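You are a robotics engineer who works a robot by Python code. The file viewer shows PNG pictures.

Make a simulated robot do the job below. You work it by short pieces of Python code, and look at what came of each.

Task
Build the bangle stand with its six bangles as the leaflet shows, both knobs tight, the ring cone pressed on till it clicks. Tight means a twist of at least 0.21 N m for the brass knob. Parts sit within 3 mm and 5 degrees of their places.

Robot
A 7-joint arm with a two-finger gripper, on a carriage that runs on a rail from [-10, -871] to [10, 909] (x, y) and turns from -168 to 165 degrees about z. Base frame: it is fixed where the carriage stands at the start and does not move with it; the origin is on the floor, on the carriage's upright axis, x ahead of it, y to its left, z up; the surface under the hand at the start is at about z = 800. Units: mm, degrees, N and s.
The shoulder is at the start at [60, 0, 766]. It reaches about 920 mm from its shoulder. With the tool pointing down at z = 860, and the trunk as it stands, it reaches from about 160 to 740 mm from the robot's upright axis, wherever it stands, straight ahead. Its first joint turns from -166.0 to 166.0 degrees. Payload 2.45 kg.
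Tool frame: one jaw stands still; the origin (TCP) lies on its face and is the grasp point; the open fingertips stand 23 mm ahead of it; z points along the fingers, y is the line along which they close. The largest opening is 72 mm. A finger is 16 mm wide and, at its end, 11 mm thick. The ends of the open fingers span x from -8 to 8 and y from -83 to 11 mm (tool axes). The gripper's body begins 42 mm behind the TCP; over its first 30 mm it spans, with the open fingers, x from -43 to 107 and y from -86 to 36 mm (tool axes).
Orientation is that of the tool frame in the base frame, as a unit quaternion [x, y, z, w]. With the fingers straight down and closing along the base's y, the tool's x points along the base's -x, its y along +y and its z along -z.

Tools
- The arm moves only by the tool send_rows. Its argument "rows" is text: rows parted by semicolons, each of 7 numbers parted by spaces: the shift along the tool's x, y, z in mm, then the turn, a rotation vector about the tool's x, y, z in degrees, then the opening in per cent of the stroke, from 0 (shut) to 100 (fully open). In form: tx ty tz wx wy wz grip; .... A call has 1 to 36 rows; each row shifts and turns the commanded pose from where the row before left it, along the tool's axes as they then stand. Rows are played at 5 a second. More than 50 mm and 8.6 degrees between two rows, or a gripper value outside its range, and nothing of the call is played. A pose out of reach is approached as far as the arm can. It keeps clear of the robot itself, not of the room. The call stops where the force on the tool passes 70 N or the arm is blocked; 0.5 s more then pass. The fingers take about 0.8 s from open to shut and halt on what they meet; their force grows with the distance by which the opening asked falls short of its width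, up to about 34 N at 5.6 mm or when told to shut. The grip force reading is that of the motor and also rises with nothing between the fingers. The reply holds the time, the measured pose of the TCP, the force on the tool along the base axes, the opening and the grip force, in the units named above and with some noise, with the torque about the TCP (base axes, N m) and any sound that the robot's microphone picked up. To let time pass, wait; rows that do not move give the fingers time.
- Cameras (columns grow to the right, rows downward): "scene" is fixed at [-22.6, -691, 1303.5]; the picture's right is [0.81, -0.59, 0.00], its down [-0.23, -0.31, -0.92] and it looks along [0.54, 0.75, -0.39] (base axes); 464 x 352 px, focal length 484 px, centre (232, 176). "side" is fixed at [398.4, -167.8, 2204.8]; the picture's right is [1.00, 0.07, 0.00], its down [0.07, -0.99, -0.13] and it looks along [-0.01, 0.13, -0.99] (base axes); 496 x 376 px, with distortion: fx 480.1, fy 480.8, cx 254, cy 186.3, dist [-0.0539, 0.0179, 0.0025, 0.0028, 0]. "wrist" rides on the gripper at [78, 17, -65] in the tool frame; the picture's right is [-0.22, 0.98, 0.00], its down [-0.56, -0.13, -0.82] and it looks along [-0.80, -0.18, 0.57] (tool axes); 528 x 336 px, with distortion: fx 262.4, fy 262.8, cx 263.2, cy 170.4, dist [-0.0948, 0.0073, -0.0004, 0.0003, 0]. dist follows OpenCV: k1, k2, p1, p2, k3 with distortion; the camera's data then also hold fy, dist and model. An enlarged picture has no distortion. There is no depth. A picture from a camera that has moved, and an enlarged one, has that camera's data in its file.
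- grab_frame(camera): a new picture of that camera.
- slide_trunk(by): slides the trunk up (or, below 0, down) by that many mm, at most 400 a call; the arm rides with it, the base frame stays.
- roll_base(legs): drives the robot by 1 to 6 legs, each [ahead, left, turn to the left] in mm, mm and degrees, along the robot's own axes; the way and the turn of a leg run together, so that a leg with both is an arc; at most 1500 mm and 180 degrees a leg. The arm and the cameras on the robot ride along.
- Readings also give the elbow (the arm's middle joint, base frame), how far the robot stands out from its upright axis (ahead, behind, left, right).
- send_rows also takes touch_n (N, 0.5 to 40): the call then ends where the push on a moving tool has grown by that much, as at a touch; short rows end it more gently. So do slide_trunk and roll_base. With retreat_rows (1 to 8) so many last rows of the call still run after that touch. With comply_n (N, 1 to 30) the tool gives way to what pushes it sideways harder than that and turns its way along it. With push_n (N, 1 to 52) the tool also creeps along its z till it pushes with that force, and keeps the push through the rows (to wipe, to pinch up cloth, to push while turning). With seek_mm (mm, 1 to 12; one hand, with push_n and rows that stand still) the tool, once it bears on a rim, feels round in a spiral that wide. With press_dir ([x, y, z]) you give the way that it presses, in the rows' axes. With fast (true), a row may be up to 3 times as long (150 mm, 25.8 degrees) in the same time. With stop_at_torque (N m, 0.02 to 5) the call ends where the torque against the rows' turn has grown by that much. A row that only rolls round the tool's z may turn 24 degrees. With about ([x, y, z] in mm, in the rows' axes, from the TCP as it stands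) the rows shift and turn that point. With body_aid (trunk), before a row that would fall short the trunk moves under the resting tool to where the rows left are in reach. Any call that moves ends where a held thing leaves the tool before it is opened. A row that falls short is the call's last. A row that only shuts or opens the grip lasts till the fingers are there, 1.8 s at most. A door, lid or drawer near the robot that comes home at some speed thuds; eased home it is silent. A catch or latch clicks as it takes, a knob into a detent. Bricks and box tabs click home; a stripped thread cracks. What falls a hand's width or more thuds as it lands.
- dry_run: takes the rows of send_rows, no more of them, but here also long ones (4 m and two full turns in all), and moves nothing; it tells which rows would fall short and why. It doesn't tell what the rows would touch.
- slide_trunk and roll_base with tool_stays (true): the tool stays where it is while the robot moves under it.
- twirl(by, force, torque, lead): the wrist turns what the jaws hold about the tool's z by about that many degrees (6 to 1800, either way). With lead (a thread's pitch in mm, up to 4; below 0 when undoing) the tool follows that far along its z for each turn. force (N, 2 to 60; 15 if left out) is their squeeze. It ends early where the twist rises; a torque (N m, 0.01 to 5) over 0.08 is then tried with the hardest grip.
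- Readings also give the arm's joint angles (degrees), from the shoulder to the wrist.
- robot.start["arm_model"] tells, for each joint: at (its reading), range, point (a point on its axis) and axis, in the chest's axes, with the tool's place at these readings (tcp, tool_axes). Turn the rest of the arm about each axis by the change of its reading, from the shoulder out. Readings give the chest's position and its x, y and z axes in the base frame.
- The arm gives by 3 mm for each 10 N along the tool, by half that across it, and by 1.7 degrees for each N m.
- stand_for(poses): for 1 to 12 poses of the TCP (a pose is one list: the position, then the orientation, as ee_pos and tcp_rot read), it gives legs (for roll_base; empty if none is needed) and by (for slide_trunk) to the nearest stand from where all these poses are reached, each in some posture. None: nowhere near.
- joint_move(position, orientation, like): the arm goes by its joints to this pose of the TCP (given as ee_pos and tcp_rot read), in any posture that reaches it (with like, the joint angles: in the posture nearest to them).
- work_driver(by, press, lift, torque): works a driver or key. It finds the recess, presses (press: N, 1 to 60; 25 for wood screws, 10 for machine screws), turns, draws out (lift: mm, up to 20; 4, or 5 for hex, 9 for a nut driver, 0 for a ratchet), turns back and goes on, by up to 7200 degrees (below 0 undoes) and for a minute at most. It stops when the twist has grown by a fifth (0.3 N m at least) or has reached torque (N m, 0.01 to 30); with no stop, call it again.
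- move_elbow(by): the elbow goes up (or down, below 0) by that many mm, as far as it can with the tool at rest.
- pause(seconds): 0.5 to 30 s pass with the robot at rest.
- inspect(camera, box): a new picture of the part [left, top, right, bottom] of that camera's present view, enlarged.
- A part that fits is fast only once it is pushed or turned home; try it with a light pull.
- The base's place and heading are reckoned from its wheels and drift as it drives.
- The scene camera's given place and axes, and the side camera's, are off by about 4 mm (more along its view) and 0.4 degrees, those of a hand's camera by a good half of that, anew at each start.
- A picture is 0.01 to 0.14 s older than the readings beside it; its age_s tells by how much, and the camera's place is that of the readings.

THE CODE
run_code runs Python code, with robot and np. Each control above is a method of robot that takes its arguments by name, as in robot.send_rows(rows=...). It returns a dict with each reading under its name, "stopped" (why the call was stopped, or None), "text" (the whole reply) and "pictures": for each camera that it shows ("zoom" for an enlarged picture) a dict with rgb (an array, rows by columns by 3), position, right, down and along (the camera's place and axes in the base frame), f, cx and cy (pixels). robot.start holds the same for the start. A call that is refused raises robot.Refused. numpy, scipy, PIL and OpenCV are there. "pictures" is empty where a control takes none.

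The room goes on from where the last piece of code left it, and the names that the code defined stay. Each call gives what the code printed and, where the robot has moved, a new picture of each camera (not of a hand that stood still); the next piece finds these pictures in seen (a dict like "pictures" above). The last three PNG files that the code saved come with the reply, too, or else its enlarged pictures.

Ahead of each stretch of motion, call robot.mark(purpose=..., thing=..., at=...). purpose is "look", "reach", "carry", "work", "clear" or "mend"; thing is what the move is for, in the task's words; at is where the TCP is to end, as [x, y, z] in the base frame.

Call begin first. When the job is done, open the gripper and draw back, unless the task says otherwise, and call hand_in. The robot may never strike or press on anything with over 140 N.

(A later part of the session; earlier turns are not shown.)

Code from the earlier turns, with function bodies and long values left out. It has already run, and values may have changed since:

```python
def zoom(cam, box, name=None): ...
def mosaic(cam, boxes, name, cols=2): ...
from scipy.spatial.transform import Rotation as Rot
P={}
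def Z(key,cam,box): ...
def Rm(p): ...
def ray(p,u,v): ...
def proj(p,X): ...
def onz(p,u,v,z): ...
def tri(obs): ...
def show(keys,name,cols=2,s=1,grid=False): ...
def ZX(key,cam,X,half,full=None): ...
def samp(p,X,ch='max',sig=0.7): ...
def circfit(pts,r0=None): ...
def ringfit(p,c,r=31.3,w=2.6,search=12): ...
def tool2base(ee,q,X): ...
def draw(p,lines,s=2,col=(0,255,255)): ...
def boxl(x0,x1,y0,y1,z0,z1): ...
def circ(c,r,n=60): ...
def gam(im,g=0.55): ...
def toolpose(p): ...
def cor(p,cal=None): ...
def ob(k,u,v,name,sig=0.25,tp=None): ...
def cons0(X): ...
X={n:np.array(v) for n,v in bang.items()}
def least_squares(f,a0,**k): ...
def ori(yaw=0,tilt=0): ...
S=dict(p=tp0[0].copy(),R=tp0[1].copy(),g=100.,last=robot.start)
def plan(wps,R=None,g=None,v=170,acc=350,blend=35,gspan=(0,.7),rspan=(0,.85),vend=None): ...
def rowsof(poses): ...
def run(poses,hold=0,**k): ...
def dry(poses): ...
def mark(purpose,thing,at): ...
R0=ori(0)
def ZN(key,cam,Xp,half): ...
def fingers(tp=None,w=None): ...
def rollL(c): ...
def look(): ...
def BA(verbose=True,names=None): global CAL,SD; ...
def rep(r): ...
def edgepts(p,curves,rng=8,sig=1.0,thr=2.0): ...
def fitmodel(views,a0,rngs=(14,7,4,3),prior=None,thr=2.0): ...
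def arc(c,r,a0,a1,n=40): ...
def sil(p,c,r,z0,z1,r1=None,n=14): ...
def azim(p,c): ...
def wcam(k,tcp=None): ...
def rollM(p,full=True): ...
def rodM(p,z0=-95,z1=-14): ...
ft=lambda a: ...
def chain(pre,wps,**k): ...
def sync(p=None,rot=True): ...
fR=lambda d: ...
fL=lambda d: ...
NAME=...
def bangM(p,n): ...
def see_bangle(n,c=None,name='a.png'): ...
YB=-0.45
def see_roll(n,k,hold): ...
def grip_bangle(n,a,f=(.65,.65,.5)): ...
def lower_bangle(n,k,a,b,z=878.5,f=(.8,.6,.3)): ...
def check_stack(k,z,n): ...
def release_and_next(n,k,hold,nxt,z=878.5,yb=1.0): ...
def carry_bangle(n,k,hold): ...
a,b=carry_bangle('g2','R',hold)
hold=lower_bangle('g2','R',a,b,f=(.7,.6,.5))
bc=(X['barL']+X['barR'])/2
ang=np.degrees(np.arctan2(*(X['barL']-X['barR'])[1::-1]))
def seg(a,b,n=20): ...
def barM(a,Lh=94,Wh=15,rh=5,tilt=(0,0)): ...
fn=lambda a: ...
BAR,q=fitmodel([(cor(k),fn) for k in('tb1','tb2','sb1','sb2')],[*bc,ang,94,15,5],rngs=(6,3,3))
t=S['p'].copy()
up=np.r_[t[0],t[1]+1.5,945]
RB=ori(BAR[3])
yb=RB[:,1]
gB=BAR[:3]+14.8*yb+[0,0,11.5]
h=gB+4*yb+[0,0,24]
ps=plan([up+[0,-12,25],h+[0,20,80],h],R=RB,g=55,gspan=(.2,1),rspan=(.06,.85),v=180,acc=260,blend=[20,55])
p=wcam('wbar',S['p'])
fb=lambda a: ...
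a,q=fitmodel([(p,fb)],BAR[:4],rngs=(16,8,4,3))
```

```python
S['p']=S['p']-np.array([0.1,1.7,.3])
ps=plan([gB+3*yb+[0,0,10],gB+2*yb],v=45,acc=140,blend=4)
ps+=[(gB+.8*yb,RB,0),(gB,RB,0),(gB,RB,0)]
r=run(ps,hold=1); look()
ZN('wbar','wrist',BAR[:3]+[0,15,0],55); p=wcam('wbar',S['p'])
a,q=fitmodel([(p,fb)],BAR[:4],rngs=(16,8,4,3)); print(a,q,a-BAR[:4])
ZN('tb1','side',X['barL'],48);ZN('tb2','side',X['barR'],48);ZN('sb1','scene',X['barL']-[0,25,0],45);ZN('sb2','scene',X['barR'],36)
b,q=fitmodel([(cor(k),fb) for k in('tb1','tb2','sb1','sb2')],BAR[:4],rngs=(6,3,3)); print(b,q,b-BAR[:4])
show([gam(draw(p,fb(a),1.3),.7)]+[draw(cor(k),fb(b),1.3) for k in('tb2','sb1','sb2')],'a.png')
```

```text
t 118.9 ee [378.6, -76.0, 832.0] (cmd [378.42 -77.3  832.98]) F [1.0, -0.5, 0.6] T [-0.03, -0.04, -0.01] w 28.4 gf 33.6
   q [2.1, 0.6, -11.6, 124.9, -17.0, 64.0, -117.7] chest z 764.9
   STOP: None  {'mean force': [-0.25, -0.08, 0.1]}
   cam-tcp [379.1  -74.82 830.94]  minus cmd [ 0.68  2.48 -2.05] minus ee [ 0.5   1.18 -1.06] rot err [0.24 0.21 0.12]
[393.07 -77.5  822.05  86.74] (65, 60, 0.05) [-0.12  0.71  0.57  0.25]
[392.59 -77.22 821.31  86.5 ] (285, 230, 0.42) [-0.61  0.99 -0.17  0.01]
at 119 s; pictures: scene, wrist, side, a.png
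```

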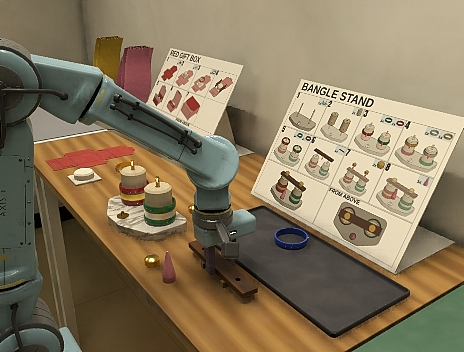

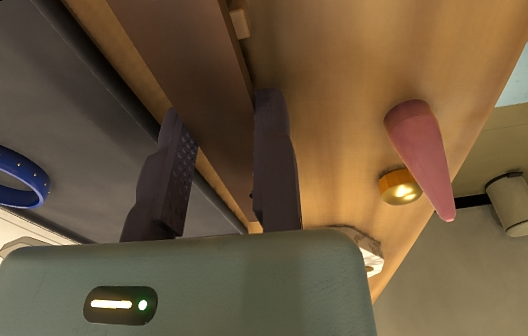

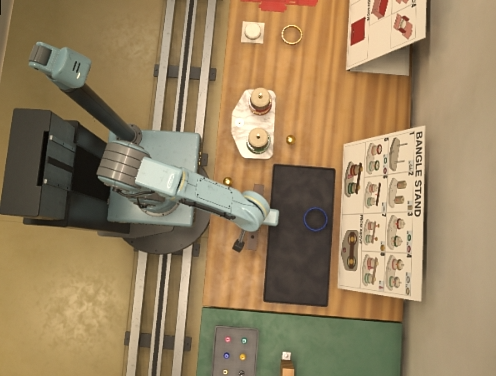

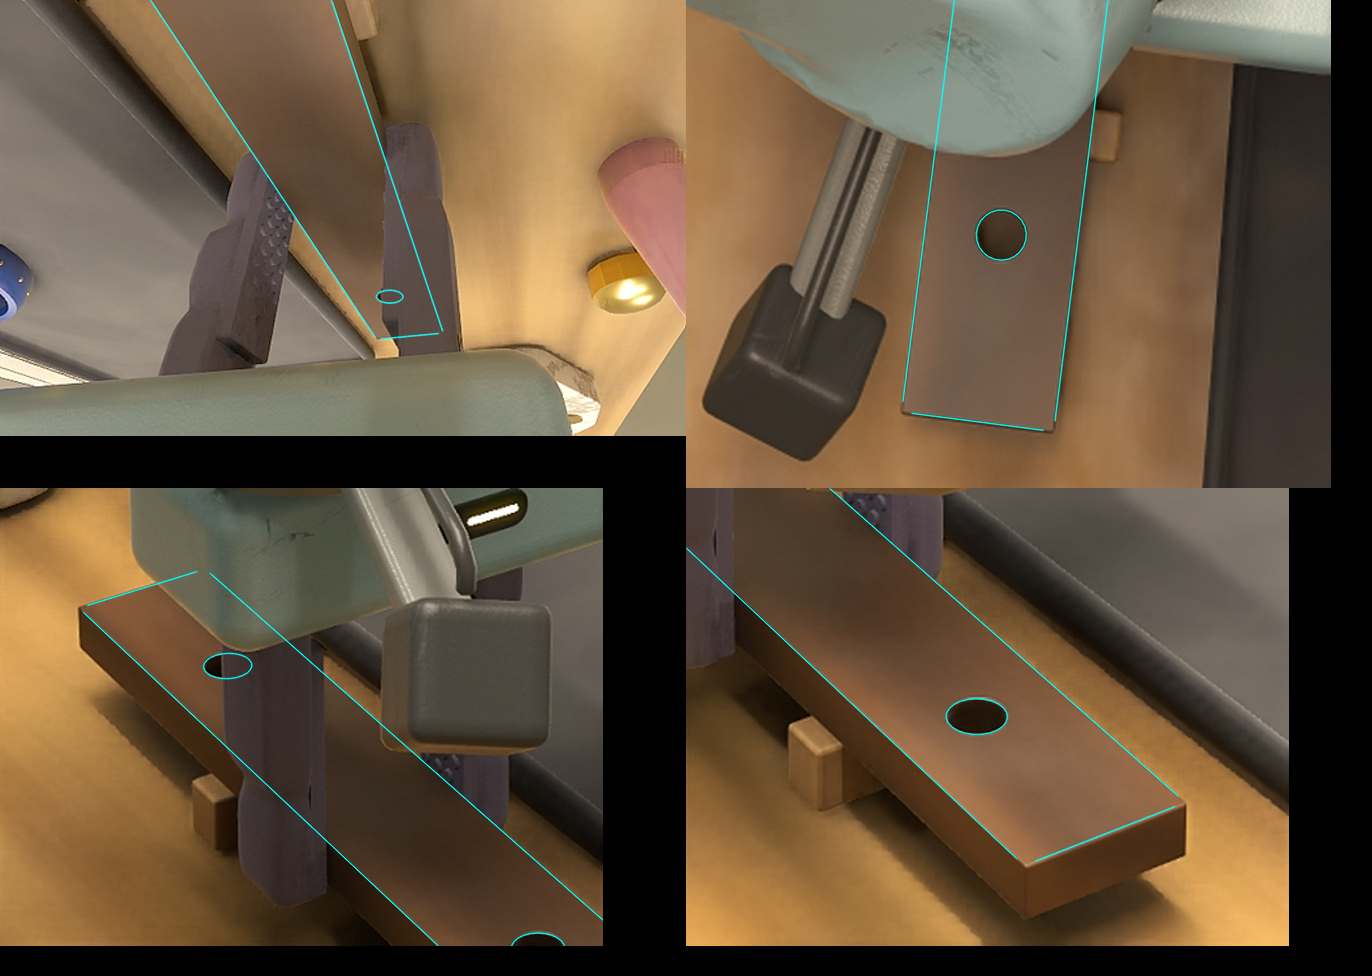

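```python
S['p']=np.array([378.4,-76.3,832.3]); hb=RB.T@(b[:3]-S['p']); print(hb)
mid=(X['rodL']+X['rodR'])/2; angR=np.degrees(np.arctan2(*(X['rodL']-X['rodR'])[1::-1])); RB2=ori(angR); print(mid,angR)
t=mid+[0,0,15]-RB2@hb
mark('carry','bar',t-[0,0,27])
p0=S['p'].copy()
ps=plan([p0+[0,0,85],[p0[0],p0[1]+55,964],[t[0],t[1],964],t],R=RB2,rspan=(.15,.8),v=170,acc=220,blend=[40,40,19])
r=run(ps,hold=1); look()
def see_bar(c0):
    ZN('tb1','side',X['rodL']+[0,10,10],48);ZN('tb2','side',X['rodR']+[0,-10,10],48);ZN('sb1','scene',X['rodL']+[0,0,5],36);ZN('sb2','scene',X['rodR']+[0,0,5],36)
    ks=('tb1','tb2','sb1','sb2')
    f1=lambda a:barM(a[:4],*BAR[4:],tilt=(0,a[4]))
    f2=lambda a:f1(a)+[c-[0,0,10] for c in (f1(a)[2],f1(a)[5])]
    b,q=fitmodel([(cor(k),f1 if k[0]=='t' else f2) for k in ks],[*c0,angR,0],rngs=(16,8,4,3)); print(b,q,'off',b[:4]-[*mid,angR])
    show([draw(cor(k),f1(b)+[circ(X['rodL'],2.9),circ(X['rodR'],2.9)],1.4) for k in ks],'a.png'); return b
b=see_bar(.6*np.array(r['ee_pos'])+.4*S['tp'][0]+RB2@hb)
```

```text
[  0.05 -14.22  10.99]
[386.09 198.72 917.02] 90.88537651087077
t 122.6 ee [372.8, 196.2, 945.0] (cmd [371.88 198.54 943.01]) F [-0.5, 0.3, 0.2] T [0.02, -0.02, -0.01] w 28.4 gf 33.8
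   q [-17.9, 1.2, 14.5, 103.5, -26.9, 90.1, -84.9] chest z 764.9
   cam-tcp [374.27 196.3  944.41]  minus cmd [ 2.39 -2.24  1.4 ] minus ee [ 1.47  0.1  -0.59] rot err [-0.03  0.14 -0.11]
[386.65 196.69 933.79  90.88   0.19] (305, 242, 0.53) off [ 0.56 -2.02 16.78 -0.  ]
at 123 s; pictures: scene, wrist, side, a.png
```

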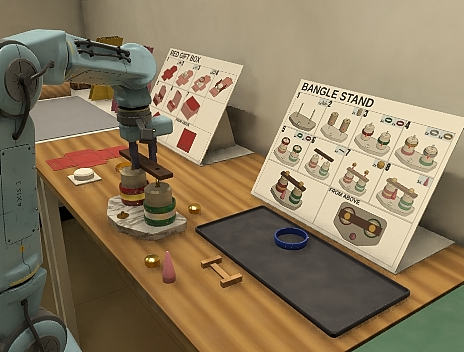

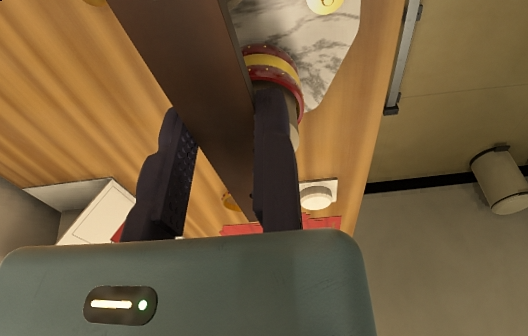

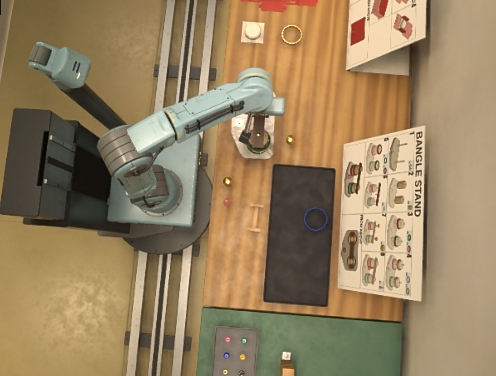

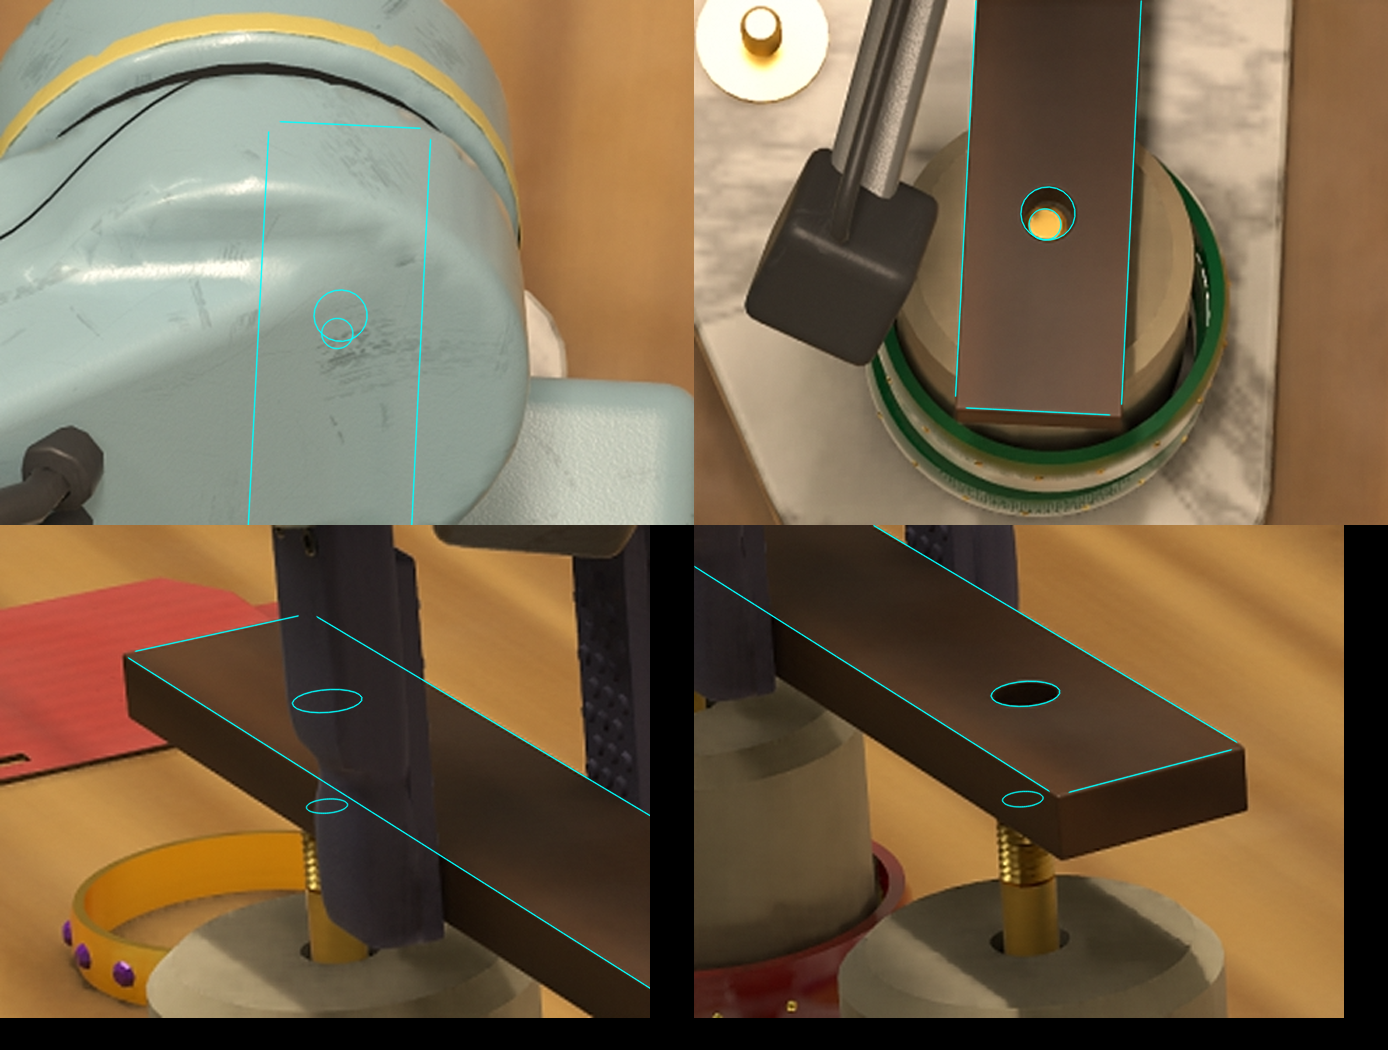

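```python
d=b[:3]-(S['p']+RB2@hb); print(d)
S['p']=S['p']+d*[.85,.85,.7]
t=np.r_[mid[:2],904.7]-RB2@hb
ps=plan([[t[0],t[1],S['p'][2]-3],t-[0,0,.8]],v=16,acc=50,blend=1.5)
r=run(ps,touch_n=5); look()
b=see_bar(.6*np.array(r['ee_pos'])+.4*S['tp'][0]+RB2@hb-[.8,0,0])
```

```text
[ 0.56 -2.02  1.78]
t 124.3 ee [372.9, 199.5, 936.8] (cmd [371.88 198.54 914.89]) F [-0.3, -1.0, -0.1] T [-0.02, -0.02, 0.0] w 28.4 gf 33.5
   q [-18.1, 1.4, 14.7, 104.6, -26.0, 88.0, -83.7] chest z 764.9
   STOP: stopped in row 6: the force on the tool changed by as much as was asked; the commanded pose now lies on the row's line, as far along as the tool got  {'stopped in row 6': "the force on the tool changed by as much as was asked; the commanded pose now lies on the row's line, as far along as the tool got"}
   cam-tcp [372.68 198.68 934.96]  minus cmd [ 0.8   0.14 20.07] minus ee [-0.22 -0.82 -1.84] rot err [ 0.13  0.02 -0.09]
[386.55 199.42 925.87  90.82   0.  ] (305, 251, 0.48) off [ 0.46  0.71  8.85 -0.07]
at 124 s; pictures: scene, wrist, side, a.png
```

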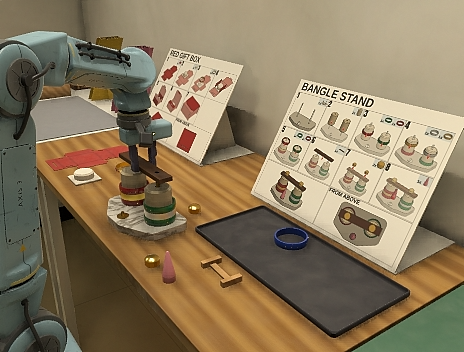

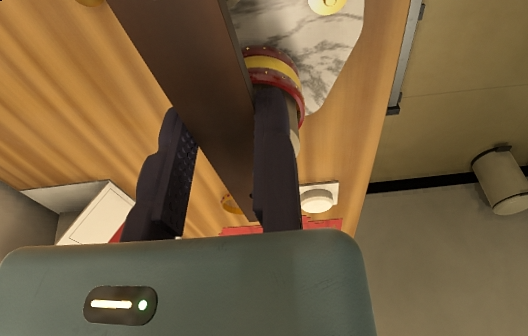

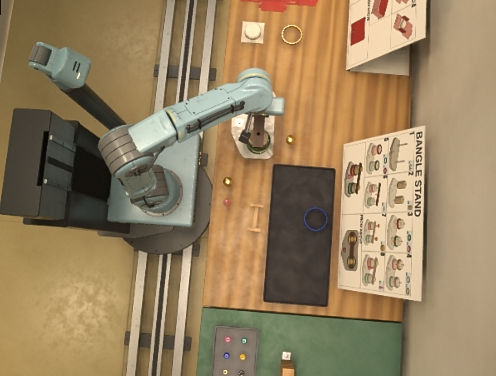

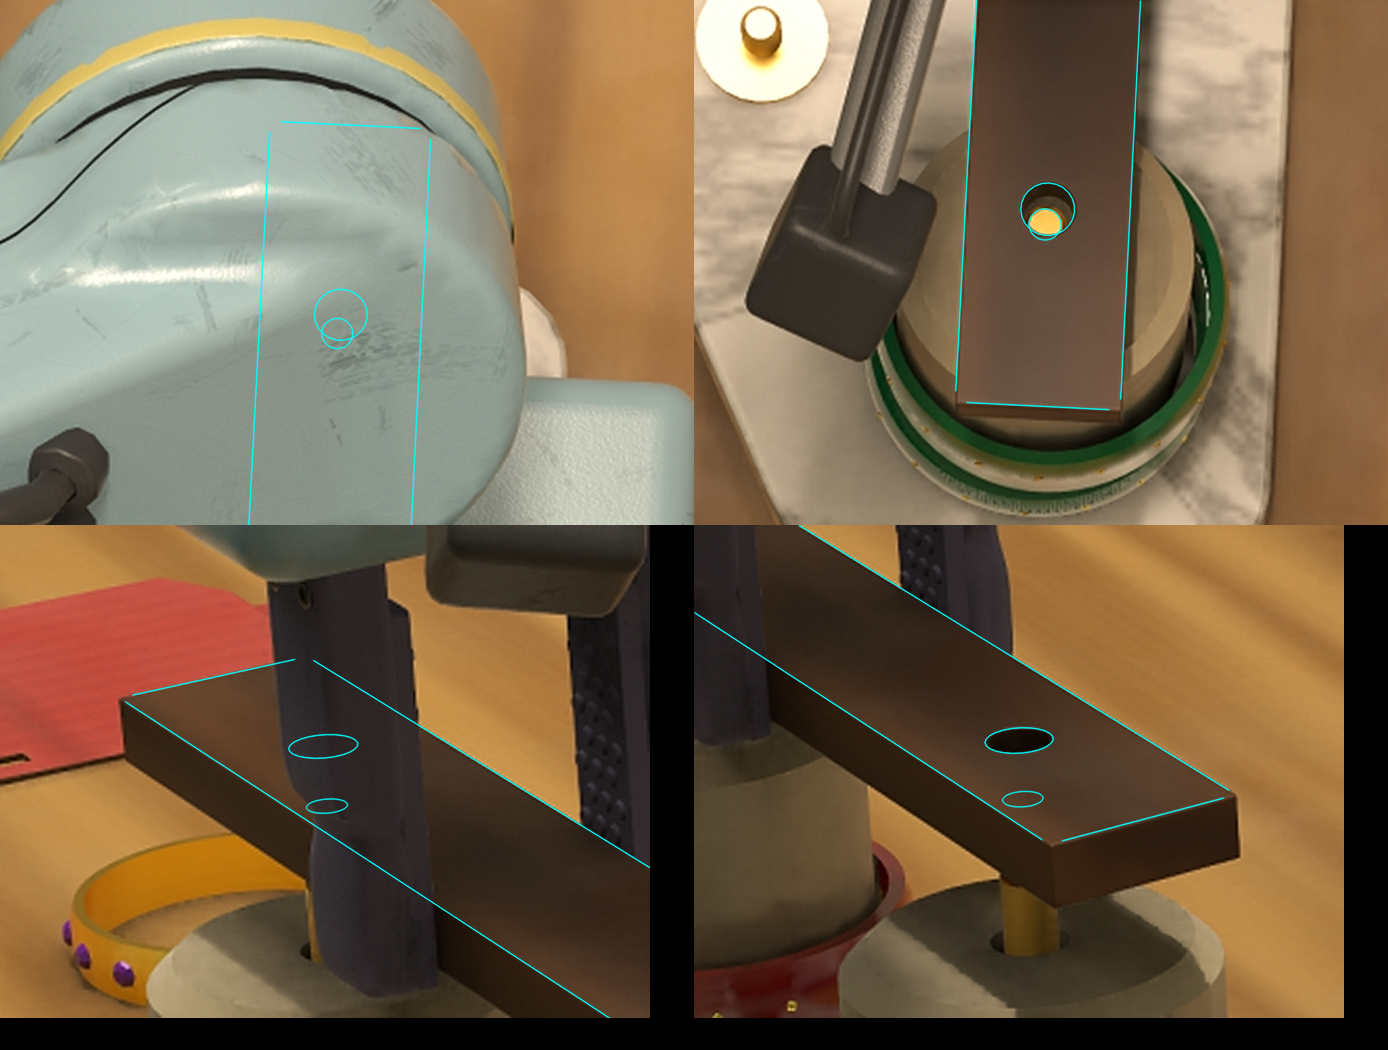

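```python
S['p']=b[:3]-RB2@hb+[.1,.1,0]
ps=plan([[t[0],t[1],S['p'][2]-.3],t-[0,0,.8]],v=16,acc=40,blend=.3)
r=run(ps,touch_n=8); look()
b=see_bar(.6*np.array(r['ee_pos'])+.4*S['tp'][0]+RB2@hb-[.8,0,0])
```

```text
t 126.5 ee [372.3, 199.3, 915.8] (cmd [371.88 198.54 914.89]) F [-0.1, -1.6, 3.7] T [0.28, 0.02, 0.0] w 28.4 gf 33.4
   q [-18.0, 1.7, 14.7, 108.1, -23.7, 82.8, -82.0] chest z 764.9
   cam-tcp [371.06 198.97 914.52]  minus cmd [-0.82  0.43 -0.38] minus ee [-1.24 -0.33 -1.28] rot err [0.62 0.08 0.02]
[385.41 198.94 904.59  90.98  -0.1 ] (277, 212, 0.48) off [ -0.69   0.22 -12.43   0.09]
at 127 s; pictures: scene, wrist, side, a.png
```

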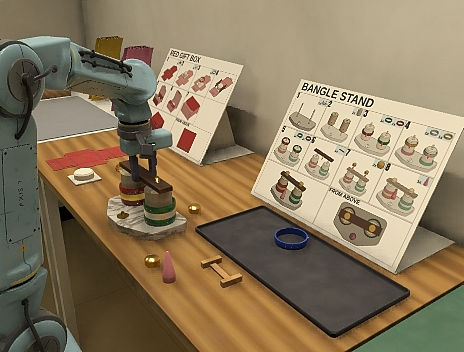

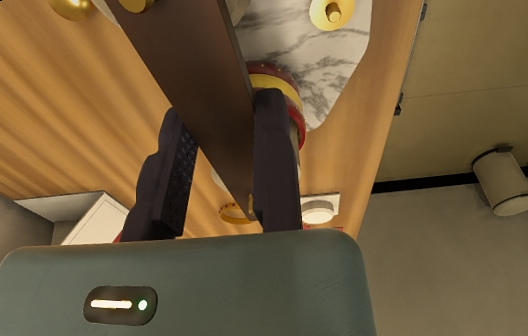

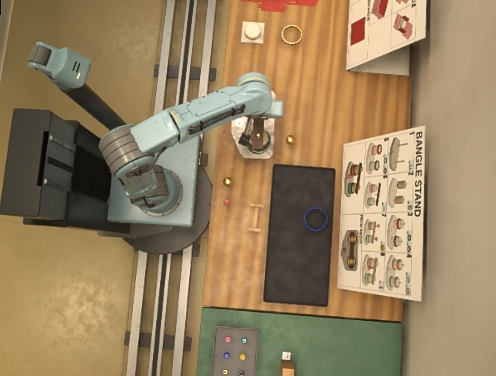

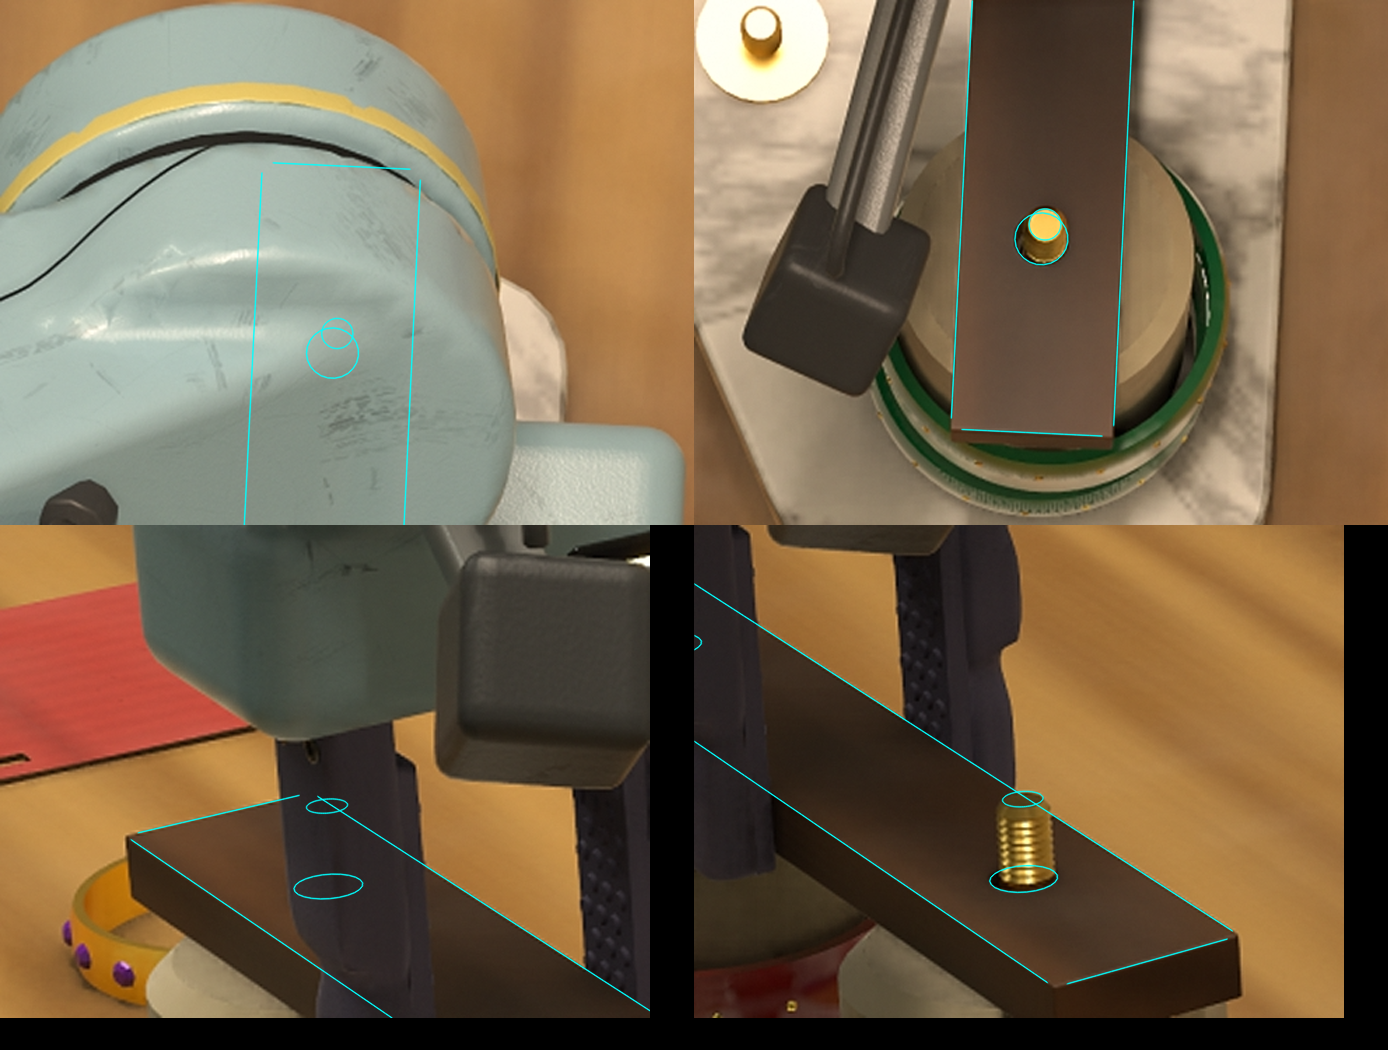

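```python
def knobM(p,a,H=10.5,Rk=14,allround=False):
    """a: x,y,z of upper rim, angle of a corner"""
    b=azim(p,a); V=lambda k,z,a=a:np.array([a[0]+Rk*np.cos(np.radians(a[3]+30*k)),a[1]+Rk*np.sin(np.radians(a[3]+30*k)),a[2]+z])
    return V,b
def knobF(p,a0,top=True):
    b=azim(p,a0); wrap=lambda x:(x+180)%360-180
    ks=[k for k in range(12) if abs(wrap(a0[3]+30*k+15-b))<78]; kv=[k for k in range(12) if abs(wrap(a0[3]+30*k-b))<98]
    def fn(a):
        H=a[4] if len(a)>4 else KH; Rk=a[5] if len(a)>5 else KR
        V,_=knobM(p,a,H,Rk)
        if p['cam']=='side': return [circ(a[:3],Rk)]
        return [seg(V(k,0),V(k+1,0),8)[1:-1] for k in ks]+[seg(V(k,-H),V(k+1,-H),8)[1:-1] for k in ks]+[seg(V(k,-1),V(k,-H+1),10) for k in kv]
    return fn
KN={};ims=[]
for n,tk in(('k1','t_k1'),('k2','t_k2b')):
    ps_,pt=cor('s_'+n),cor(tk); best=None
    for an in range(0,30,5):
        a0=np.r_[X[n],an,10.5,14]
        a,q=fitmodel([(ps_,knobF(ps_,a0)),(pt,knobF(pt,a0))],a0,rngs=(7,4,3),thr=.8)
        if best is None or q[1]>best[1][1]: best=(a,q)
    KN[n]=best[0]; print(n,best); ims.append(draw(ps_,knobF(ps_,KN[n])(KN[n])+[circ(np.r_[KN[n][:2],798.8],12.5)],1.7))
p=cor('s_rodR'); zs=np.arange(905,915,.02); o=p['position'][:2]-X['rodR'][:2]; o/=np.linalg.norm(o)
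v,_=samp(p,np.c_[np.tile(X['rodR'][:2]+4*o,(len(zs),1)),zs],'mean'); v-=v.mean()
pp=np.arange(.8,3,.01); print('pitch',pp[np.argmax([abs((v*np.exp(2j*np.pi*zs/q)).sum()) for q in pp])])
show(ims,'a.png')
```

```text
k1 (array([482.76, 158.12, 812.73,   7.98,  10.34,  14.  ]), (184, 177, 0.24))
k2 (array([306.29,  20.6 , 812.59,  14.43,  10.27,  14.01]), (189, 181, 0.22))
pitch 1.2600000000000005
at 127 s; pictures: a.png
```

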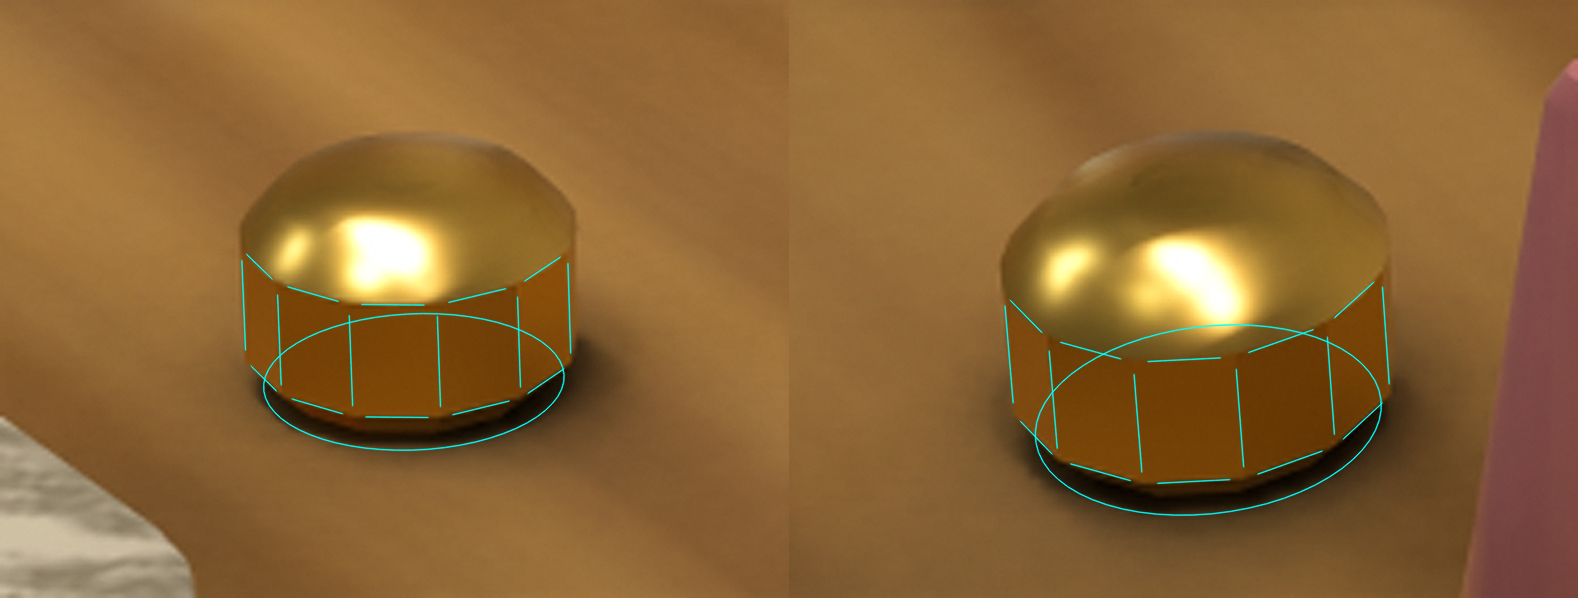

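```python
KH,KR=10.3,14.
p0=S['p'].copy(); yb=RB2[:,1]; up=p0+4*yb+[0,0,30]
mark('clear','bar',up)
run(chain([(p0,RB2,55),(p0+1*yb,RB2,55),(p0+3*yb+[0,0,1],RB2,55)],[up],v=120))
RK=ori(83); yk=RK[:,1]; gK=np.r_[KN['k1'][:2],825.2]+13.3*yk; h=gK+4*yk+[0,0,26]
mark('reach','first brass knob',gK)
ps=plan([up+[12,0,18],h+[4,0,100],h],R=RK,v=160,acc=260,blend=[15,45])
r=run(ps,hold=1); look()
def see_knob(a0,extra=[]):
    ZN('wk','wrist',a0[:3]-[0,0,5],26); p=wcam('wk',S['p']); best=None
    for d in([0,0,0,0],[2,0,0,0],[-2,0,0,0],[0,2,0,0],[0,-2,0,0],[0,0,2,0],[0,0,-2,0]):
        a,q=fitmodel([(p,knobF(p,a0))],a0[:4]+d,rngs=(12,6,3),thr=.8,prior=[4,4,2,4])
        if best is None or q[1]>best[1][1]: best=(a,q)
    a,q=best; print('knob',a,q,'minus exp',a-a0[:4],'tool frame',S['R'].T@(a[:3]-S['p']))
    P['ok']=dict(rgb=gam(draw(p,knobF(p,a0)(a)+extra,1.5),.7)); return a
a=see_knob(KN['k1'])
ZN('t9','side',mid,100);ZN('s9','scene',mid-[0,0,40],75)
L=[circ(X['rodL'],2.9),circ(X['rodR'],2.9),circ(X['disc'],13)]
show(['ok',draw(cor('t9'),L,1.5),draw(cor('s9'),L,1.5)],'a.png')
```

```text
t 128.7 ee [366.9, 197.7, 944.3] (cmd [367.88 198.48 944.89]) F [-0.1, 0.3, 0.1] T [0.03, 0.01, 0.0] w 39.8 gf 0.0
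   q [-18.2, 0.4, 14.8, 104.5, -26.5, 89.3, -84.0] chest z 764.9
t 131.2 ee [467.1, 161.3, 851.3] (cmd [465.59 160.23 851.2 ]) F [-0.4, 0.2, 0.0] T [-0.03, -0.03, -0.01] w 39.8 gf 0.1
   q [-13.2, 13.8, 10.2, 104.4, -23.0, 73.2, -78.9] chest z 764.9
   cam-tcp [466.02 160.17 849.61]  minus cmd [ 0.42 -0.06 -1.59] minus ee [-1.08 -1.13 -1.69] rot err [-0.02  0.12 -0.11]
knob [483.07 157.32 813.55   8.16] (120, 100, 0.26) minus exp [ 0.31 -0.8   0.82  0.18] tool frame [  0.76 -17.71  37.65]
at 131 s; pictures: scene, wrist, side, a.png
```

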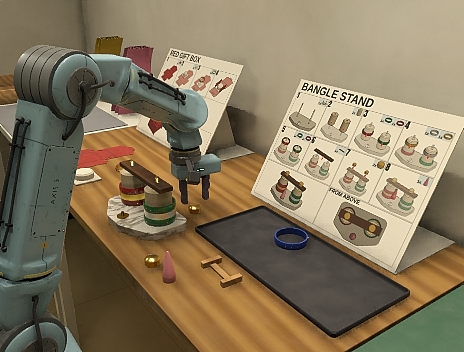

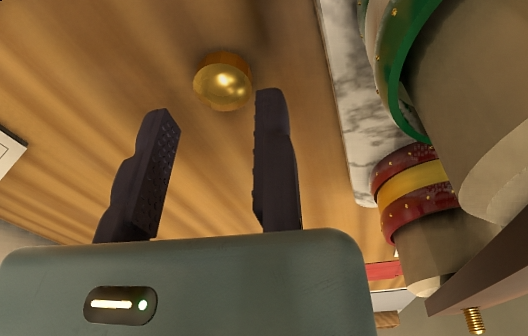

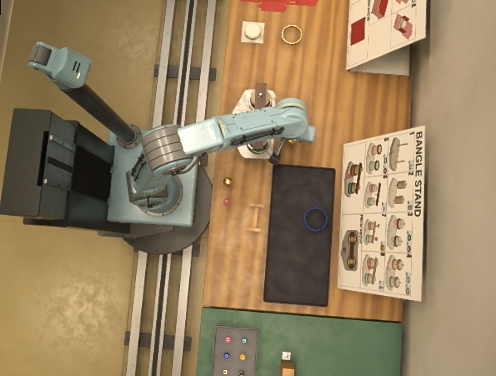

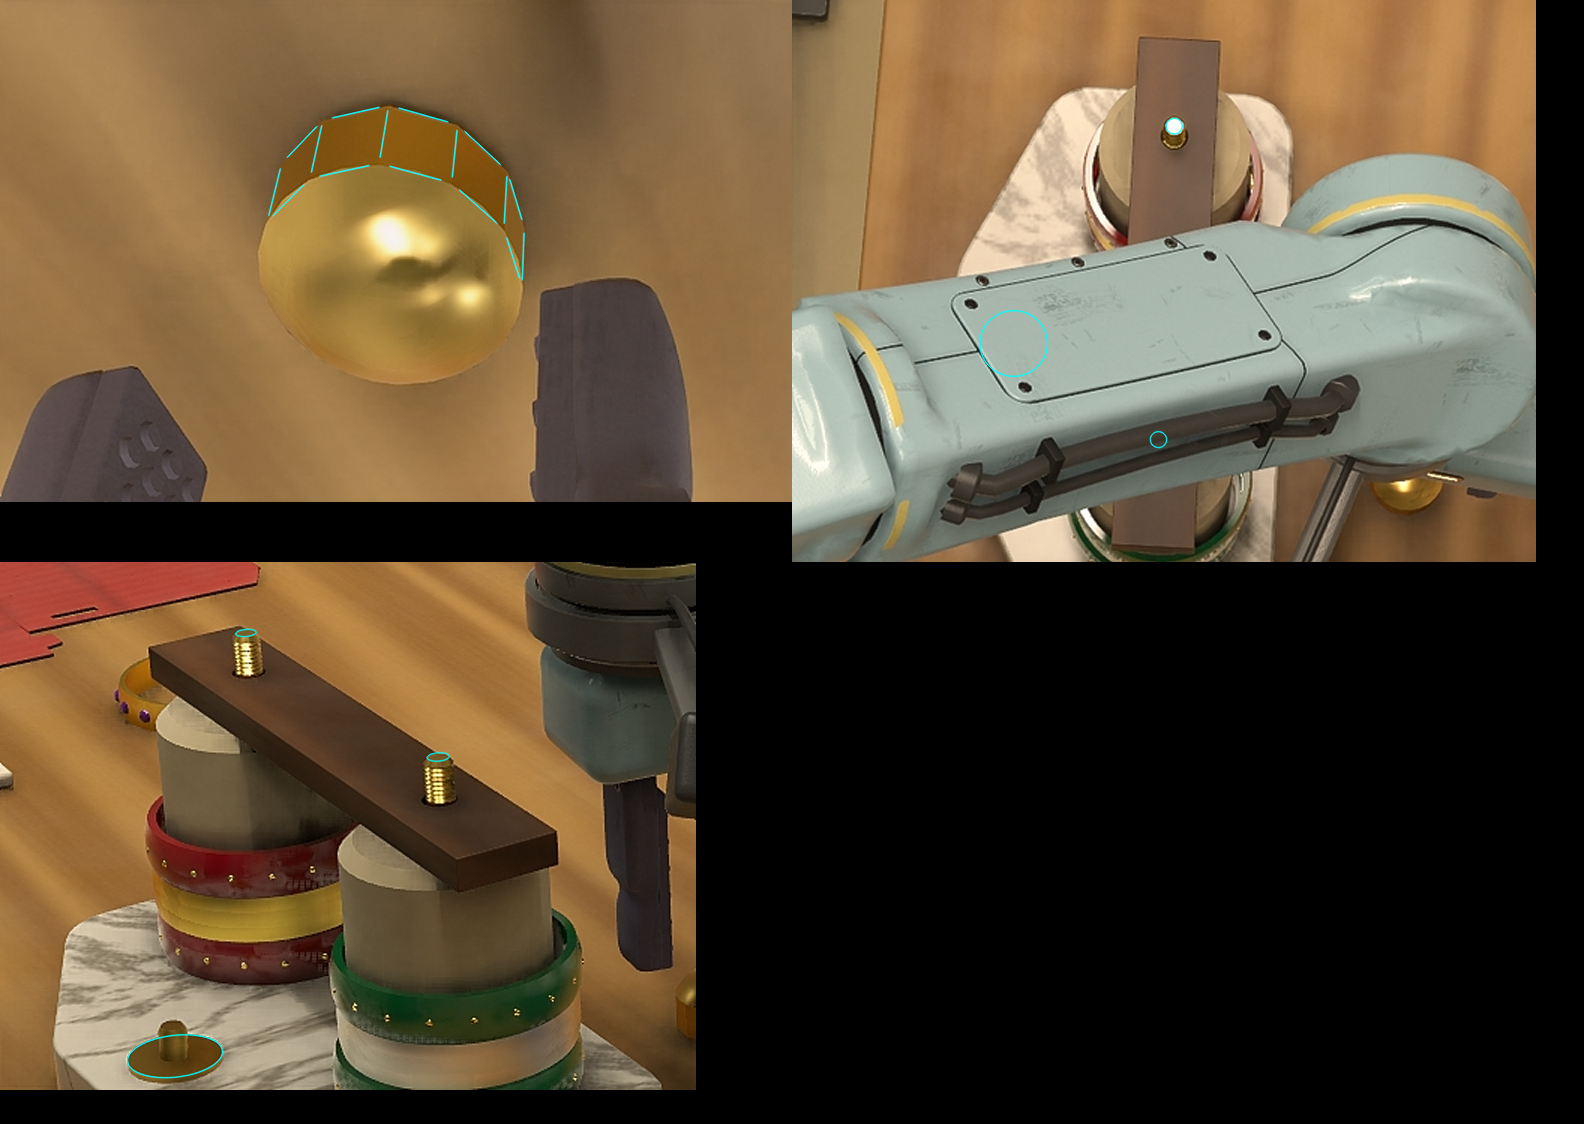

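```python
d=a[:3]-KN['k1'][:3]-YB*yk; print(d); S['p']=S['p']-d*[.7,.7,.8]
ps=plan([gK+3*yk+[0,0,10],gK+2*yk],v=45,acc=140,blend=4)
ps+=[(gK+.8*yk,RK,0),(gK,RK,0),(gK,RK,0)]
r=run(ps,hold=1); look()
a=see_knob(KN['k1']); hk=RK.T@(a[:3]-S['p'])-[0,YB,0]; print(hk)
ZN('s9','scene',KN['k1'][:3],25)
show(['ok',draw(cor('s9'),[],1.5)],'a.png')
```

```text
[-0.14 -0.75  0.82]
t 133.1 ee [467.9, 159.5, 825.8] (cmd [469.56 159.74 825.2 ]) F [0.4, 0.6, 0.2] T [-0.01, -0.04, 0.04] w 27.2 gf 33.9
   q [-13.1, 15.5, 10.1, 106.9, -21.8, 68.2, -77.1] chest z 764.9
   STOP: None  {'mean force': [-0.58, 0.18, 0.61]}
   cam-tcp [469.35 159.14 824.55]  minus cmd [-0.21 -0.61 -0.65] minus ee [ 1.45 -0.36 -1.25] rot err [-0.04  0.19 -0.12]
knob [483.56 159.31 812.44   7.68] (103, 81, 0.27) minus exp [ 0.8   1.19 -0.29 -0.29] tool frame [ -1.28 -13.95  12.76]
[ -1.28 -13.5   12.76]
at 133 s; pictures: scene, wrist, side, a.png
```

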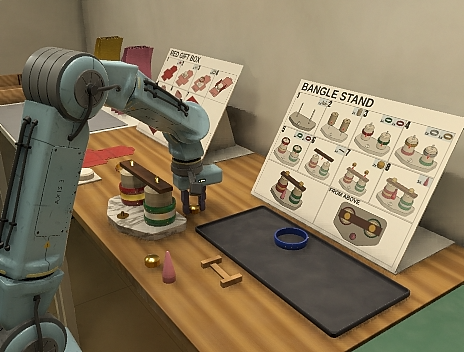

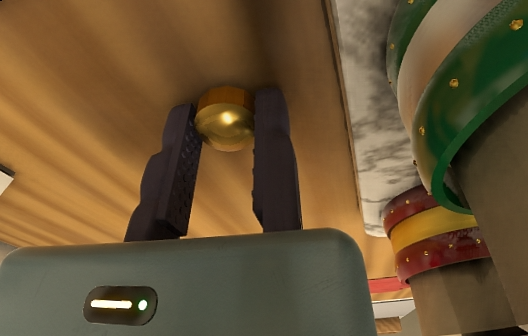

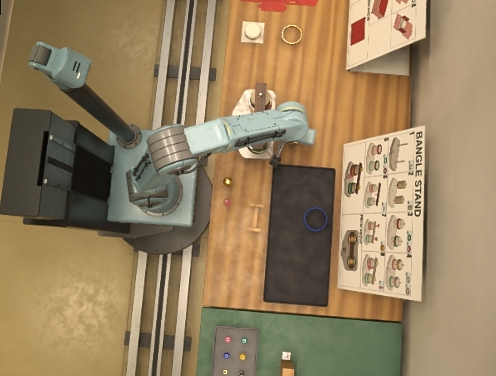

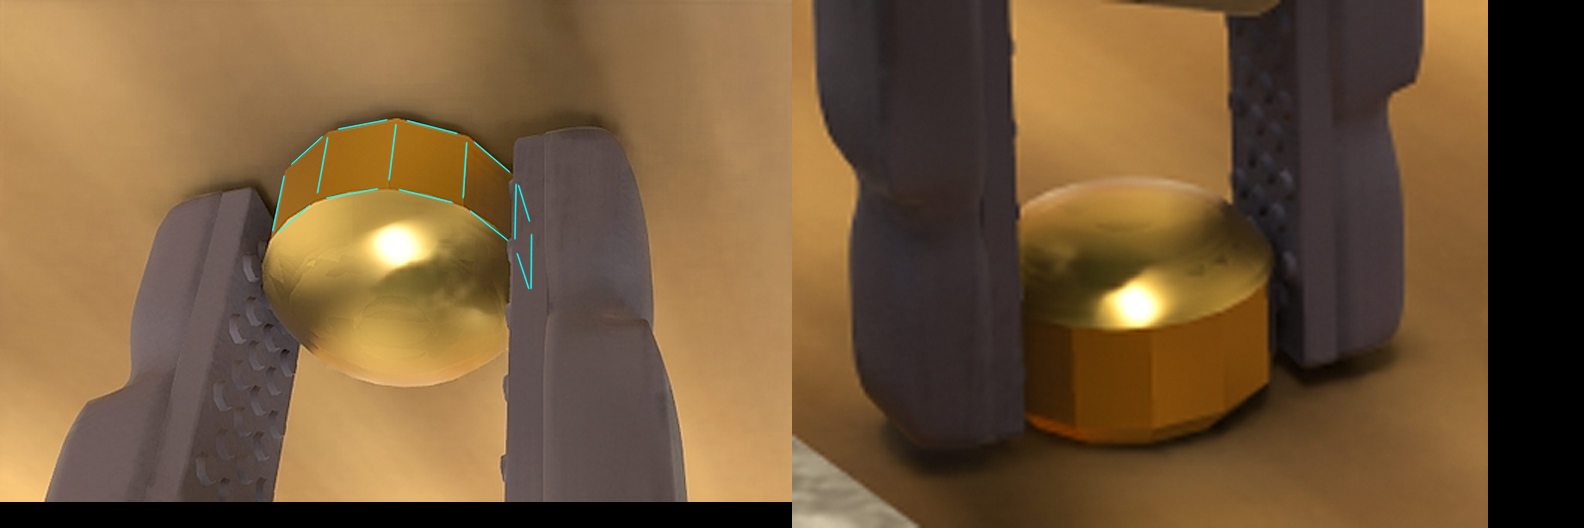

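```python
S['p']=KN['k1'][:3]-RK@hk
RK2=ori(95); t=X['rodL']+[0,0,4+13.9]-RK2@hk; p0=S['p'].copy()
mark('carry','first brass knob',t-[0,0,6])
ps=plan([[p0[0],p0[1]+8,962],[t[0],t[1],964],t],R=RK2,rspan=(.3,.9),v=160,acc=220,blend=[55,15])
r=run(ps,hold=1); look()
def see_on_rod(k,ang0):
    c=S['p']+S['R']@(hk+[0,YB,0]); a=see_knob(np.r_[c,ang0])
    ZN('wk2','wrist',X['rod'+k]-[0,0,5],42); p=wcam('wk2',S['p'])
    d0=S['p']-(.6*np.array(S['last']['ee_pos'])+.4*S['tp'][0])
    ZN('sk','scene',X['rod'+k]+[0,0,5],24); ps_=cor('sk'); ZN('tk','side',X['rod'+k]+[0,0,5],32); pt=cor('tk')
    kf=knobF(ps_,a)
    fw=lambda d:sil(p,X['rod'+k]+d,4,-12,-2)+barM(BARN+[*d,0],*BAR[4:])+[arc(X['top'+k]+d,24.3,-50,50,20),arc(X['top'+k]+d,24.3,130,230,20)]
    fs=lambda d:kf(a-[*d,0])
    d,q=fitmodel([(p,fw),(ps_,fs)],d0,rngs=(14,7,4,3),prior=[3,3,3],thr=1); print('d',d,q,'knob minus rod',a[:3]-d-X['rod'+k])
    show([gam(draw(p,fw(d),1.5),.7),gam(draw(ps_,fs(d)+[circ(X['rod'+k],2.9)],1.5),.8),draw(pt,[circ(a[:3]-d,14)],1.5),'ok'],'a.png')
    return a,d
BARN=np.array([385.41,198.94,904.6,90.98])
a,d=see_on_rod('L',20)
```

```text
t 135.9 ee [370.7, 255.6, 947.2] (cmd [371.86 254.28 947.68]) F [-0.2, 0.3, 0.0] T [0.0, 0.02, 0.01] w 27.2 gf 34.0
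   q [-22.6, 6.0, 18.7, 97.7, -29.1, 91.5, -80.5] chest z 764.9
   cam-tcp [370.73 255.98 945.61]  minus cmd [-1.13  1.7  -2.07] minus ee [ 0.03  0.38 -1.59] rot err [ 0.   -0.04  0.04]
knob [384.77 255.25 937.01  21.19] (108, 85, 0.41) minus exp [-0.87 -1.51  2.09  1.19] tool frame [  0.16 -12.95  10.67]
d [ 1.75 -1.32  1.83] (234, 154, 0.68) knob minus rod [-2.17 -0.16 18.16]
at 136 s; pictures: scene, wrist, side, a.png
```

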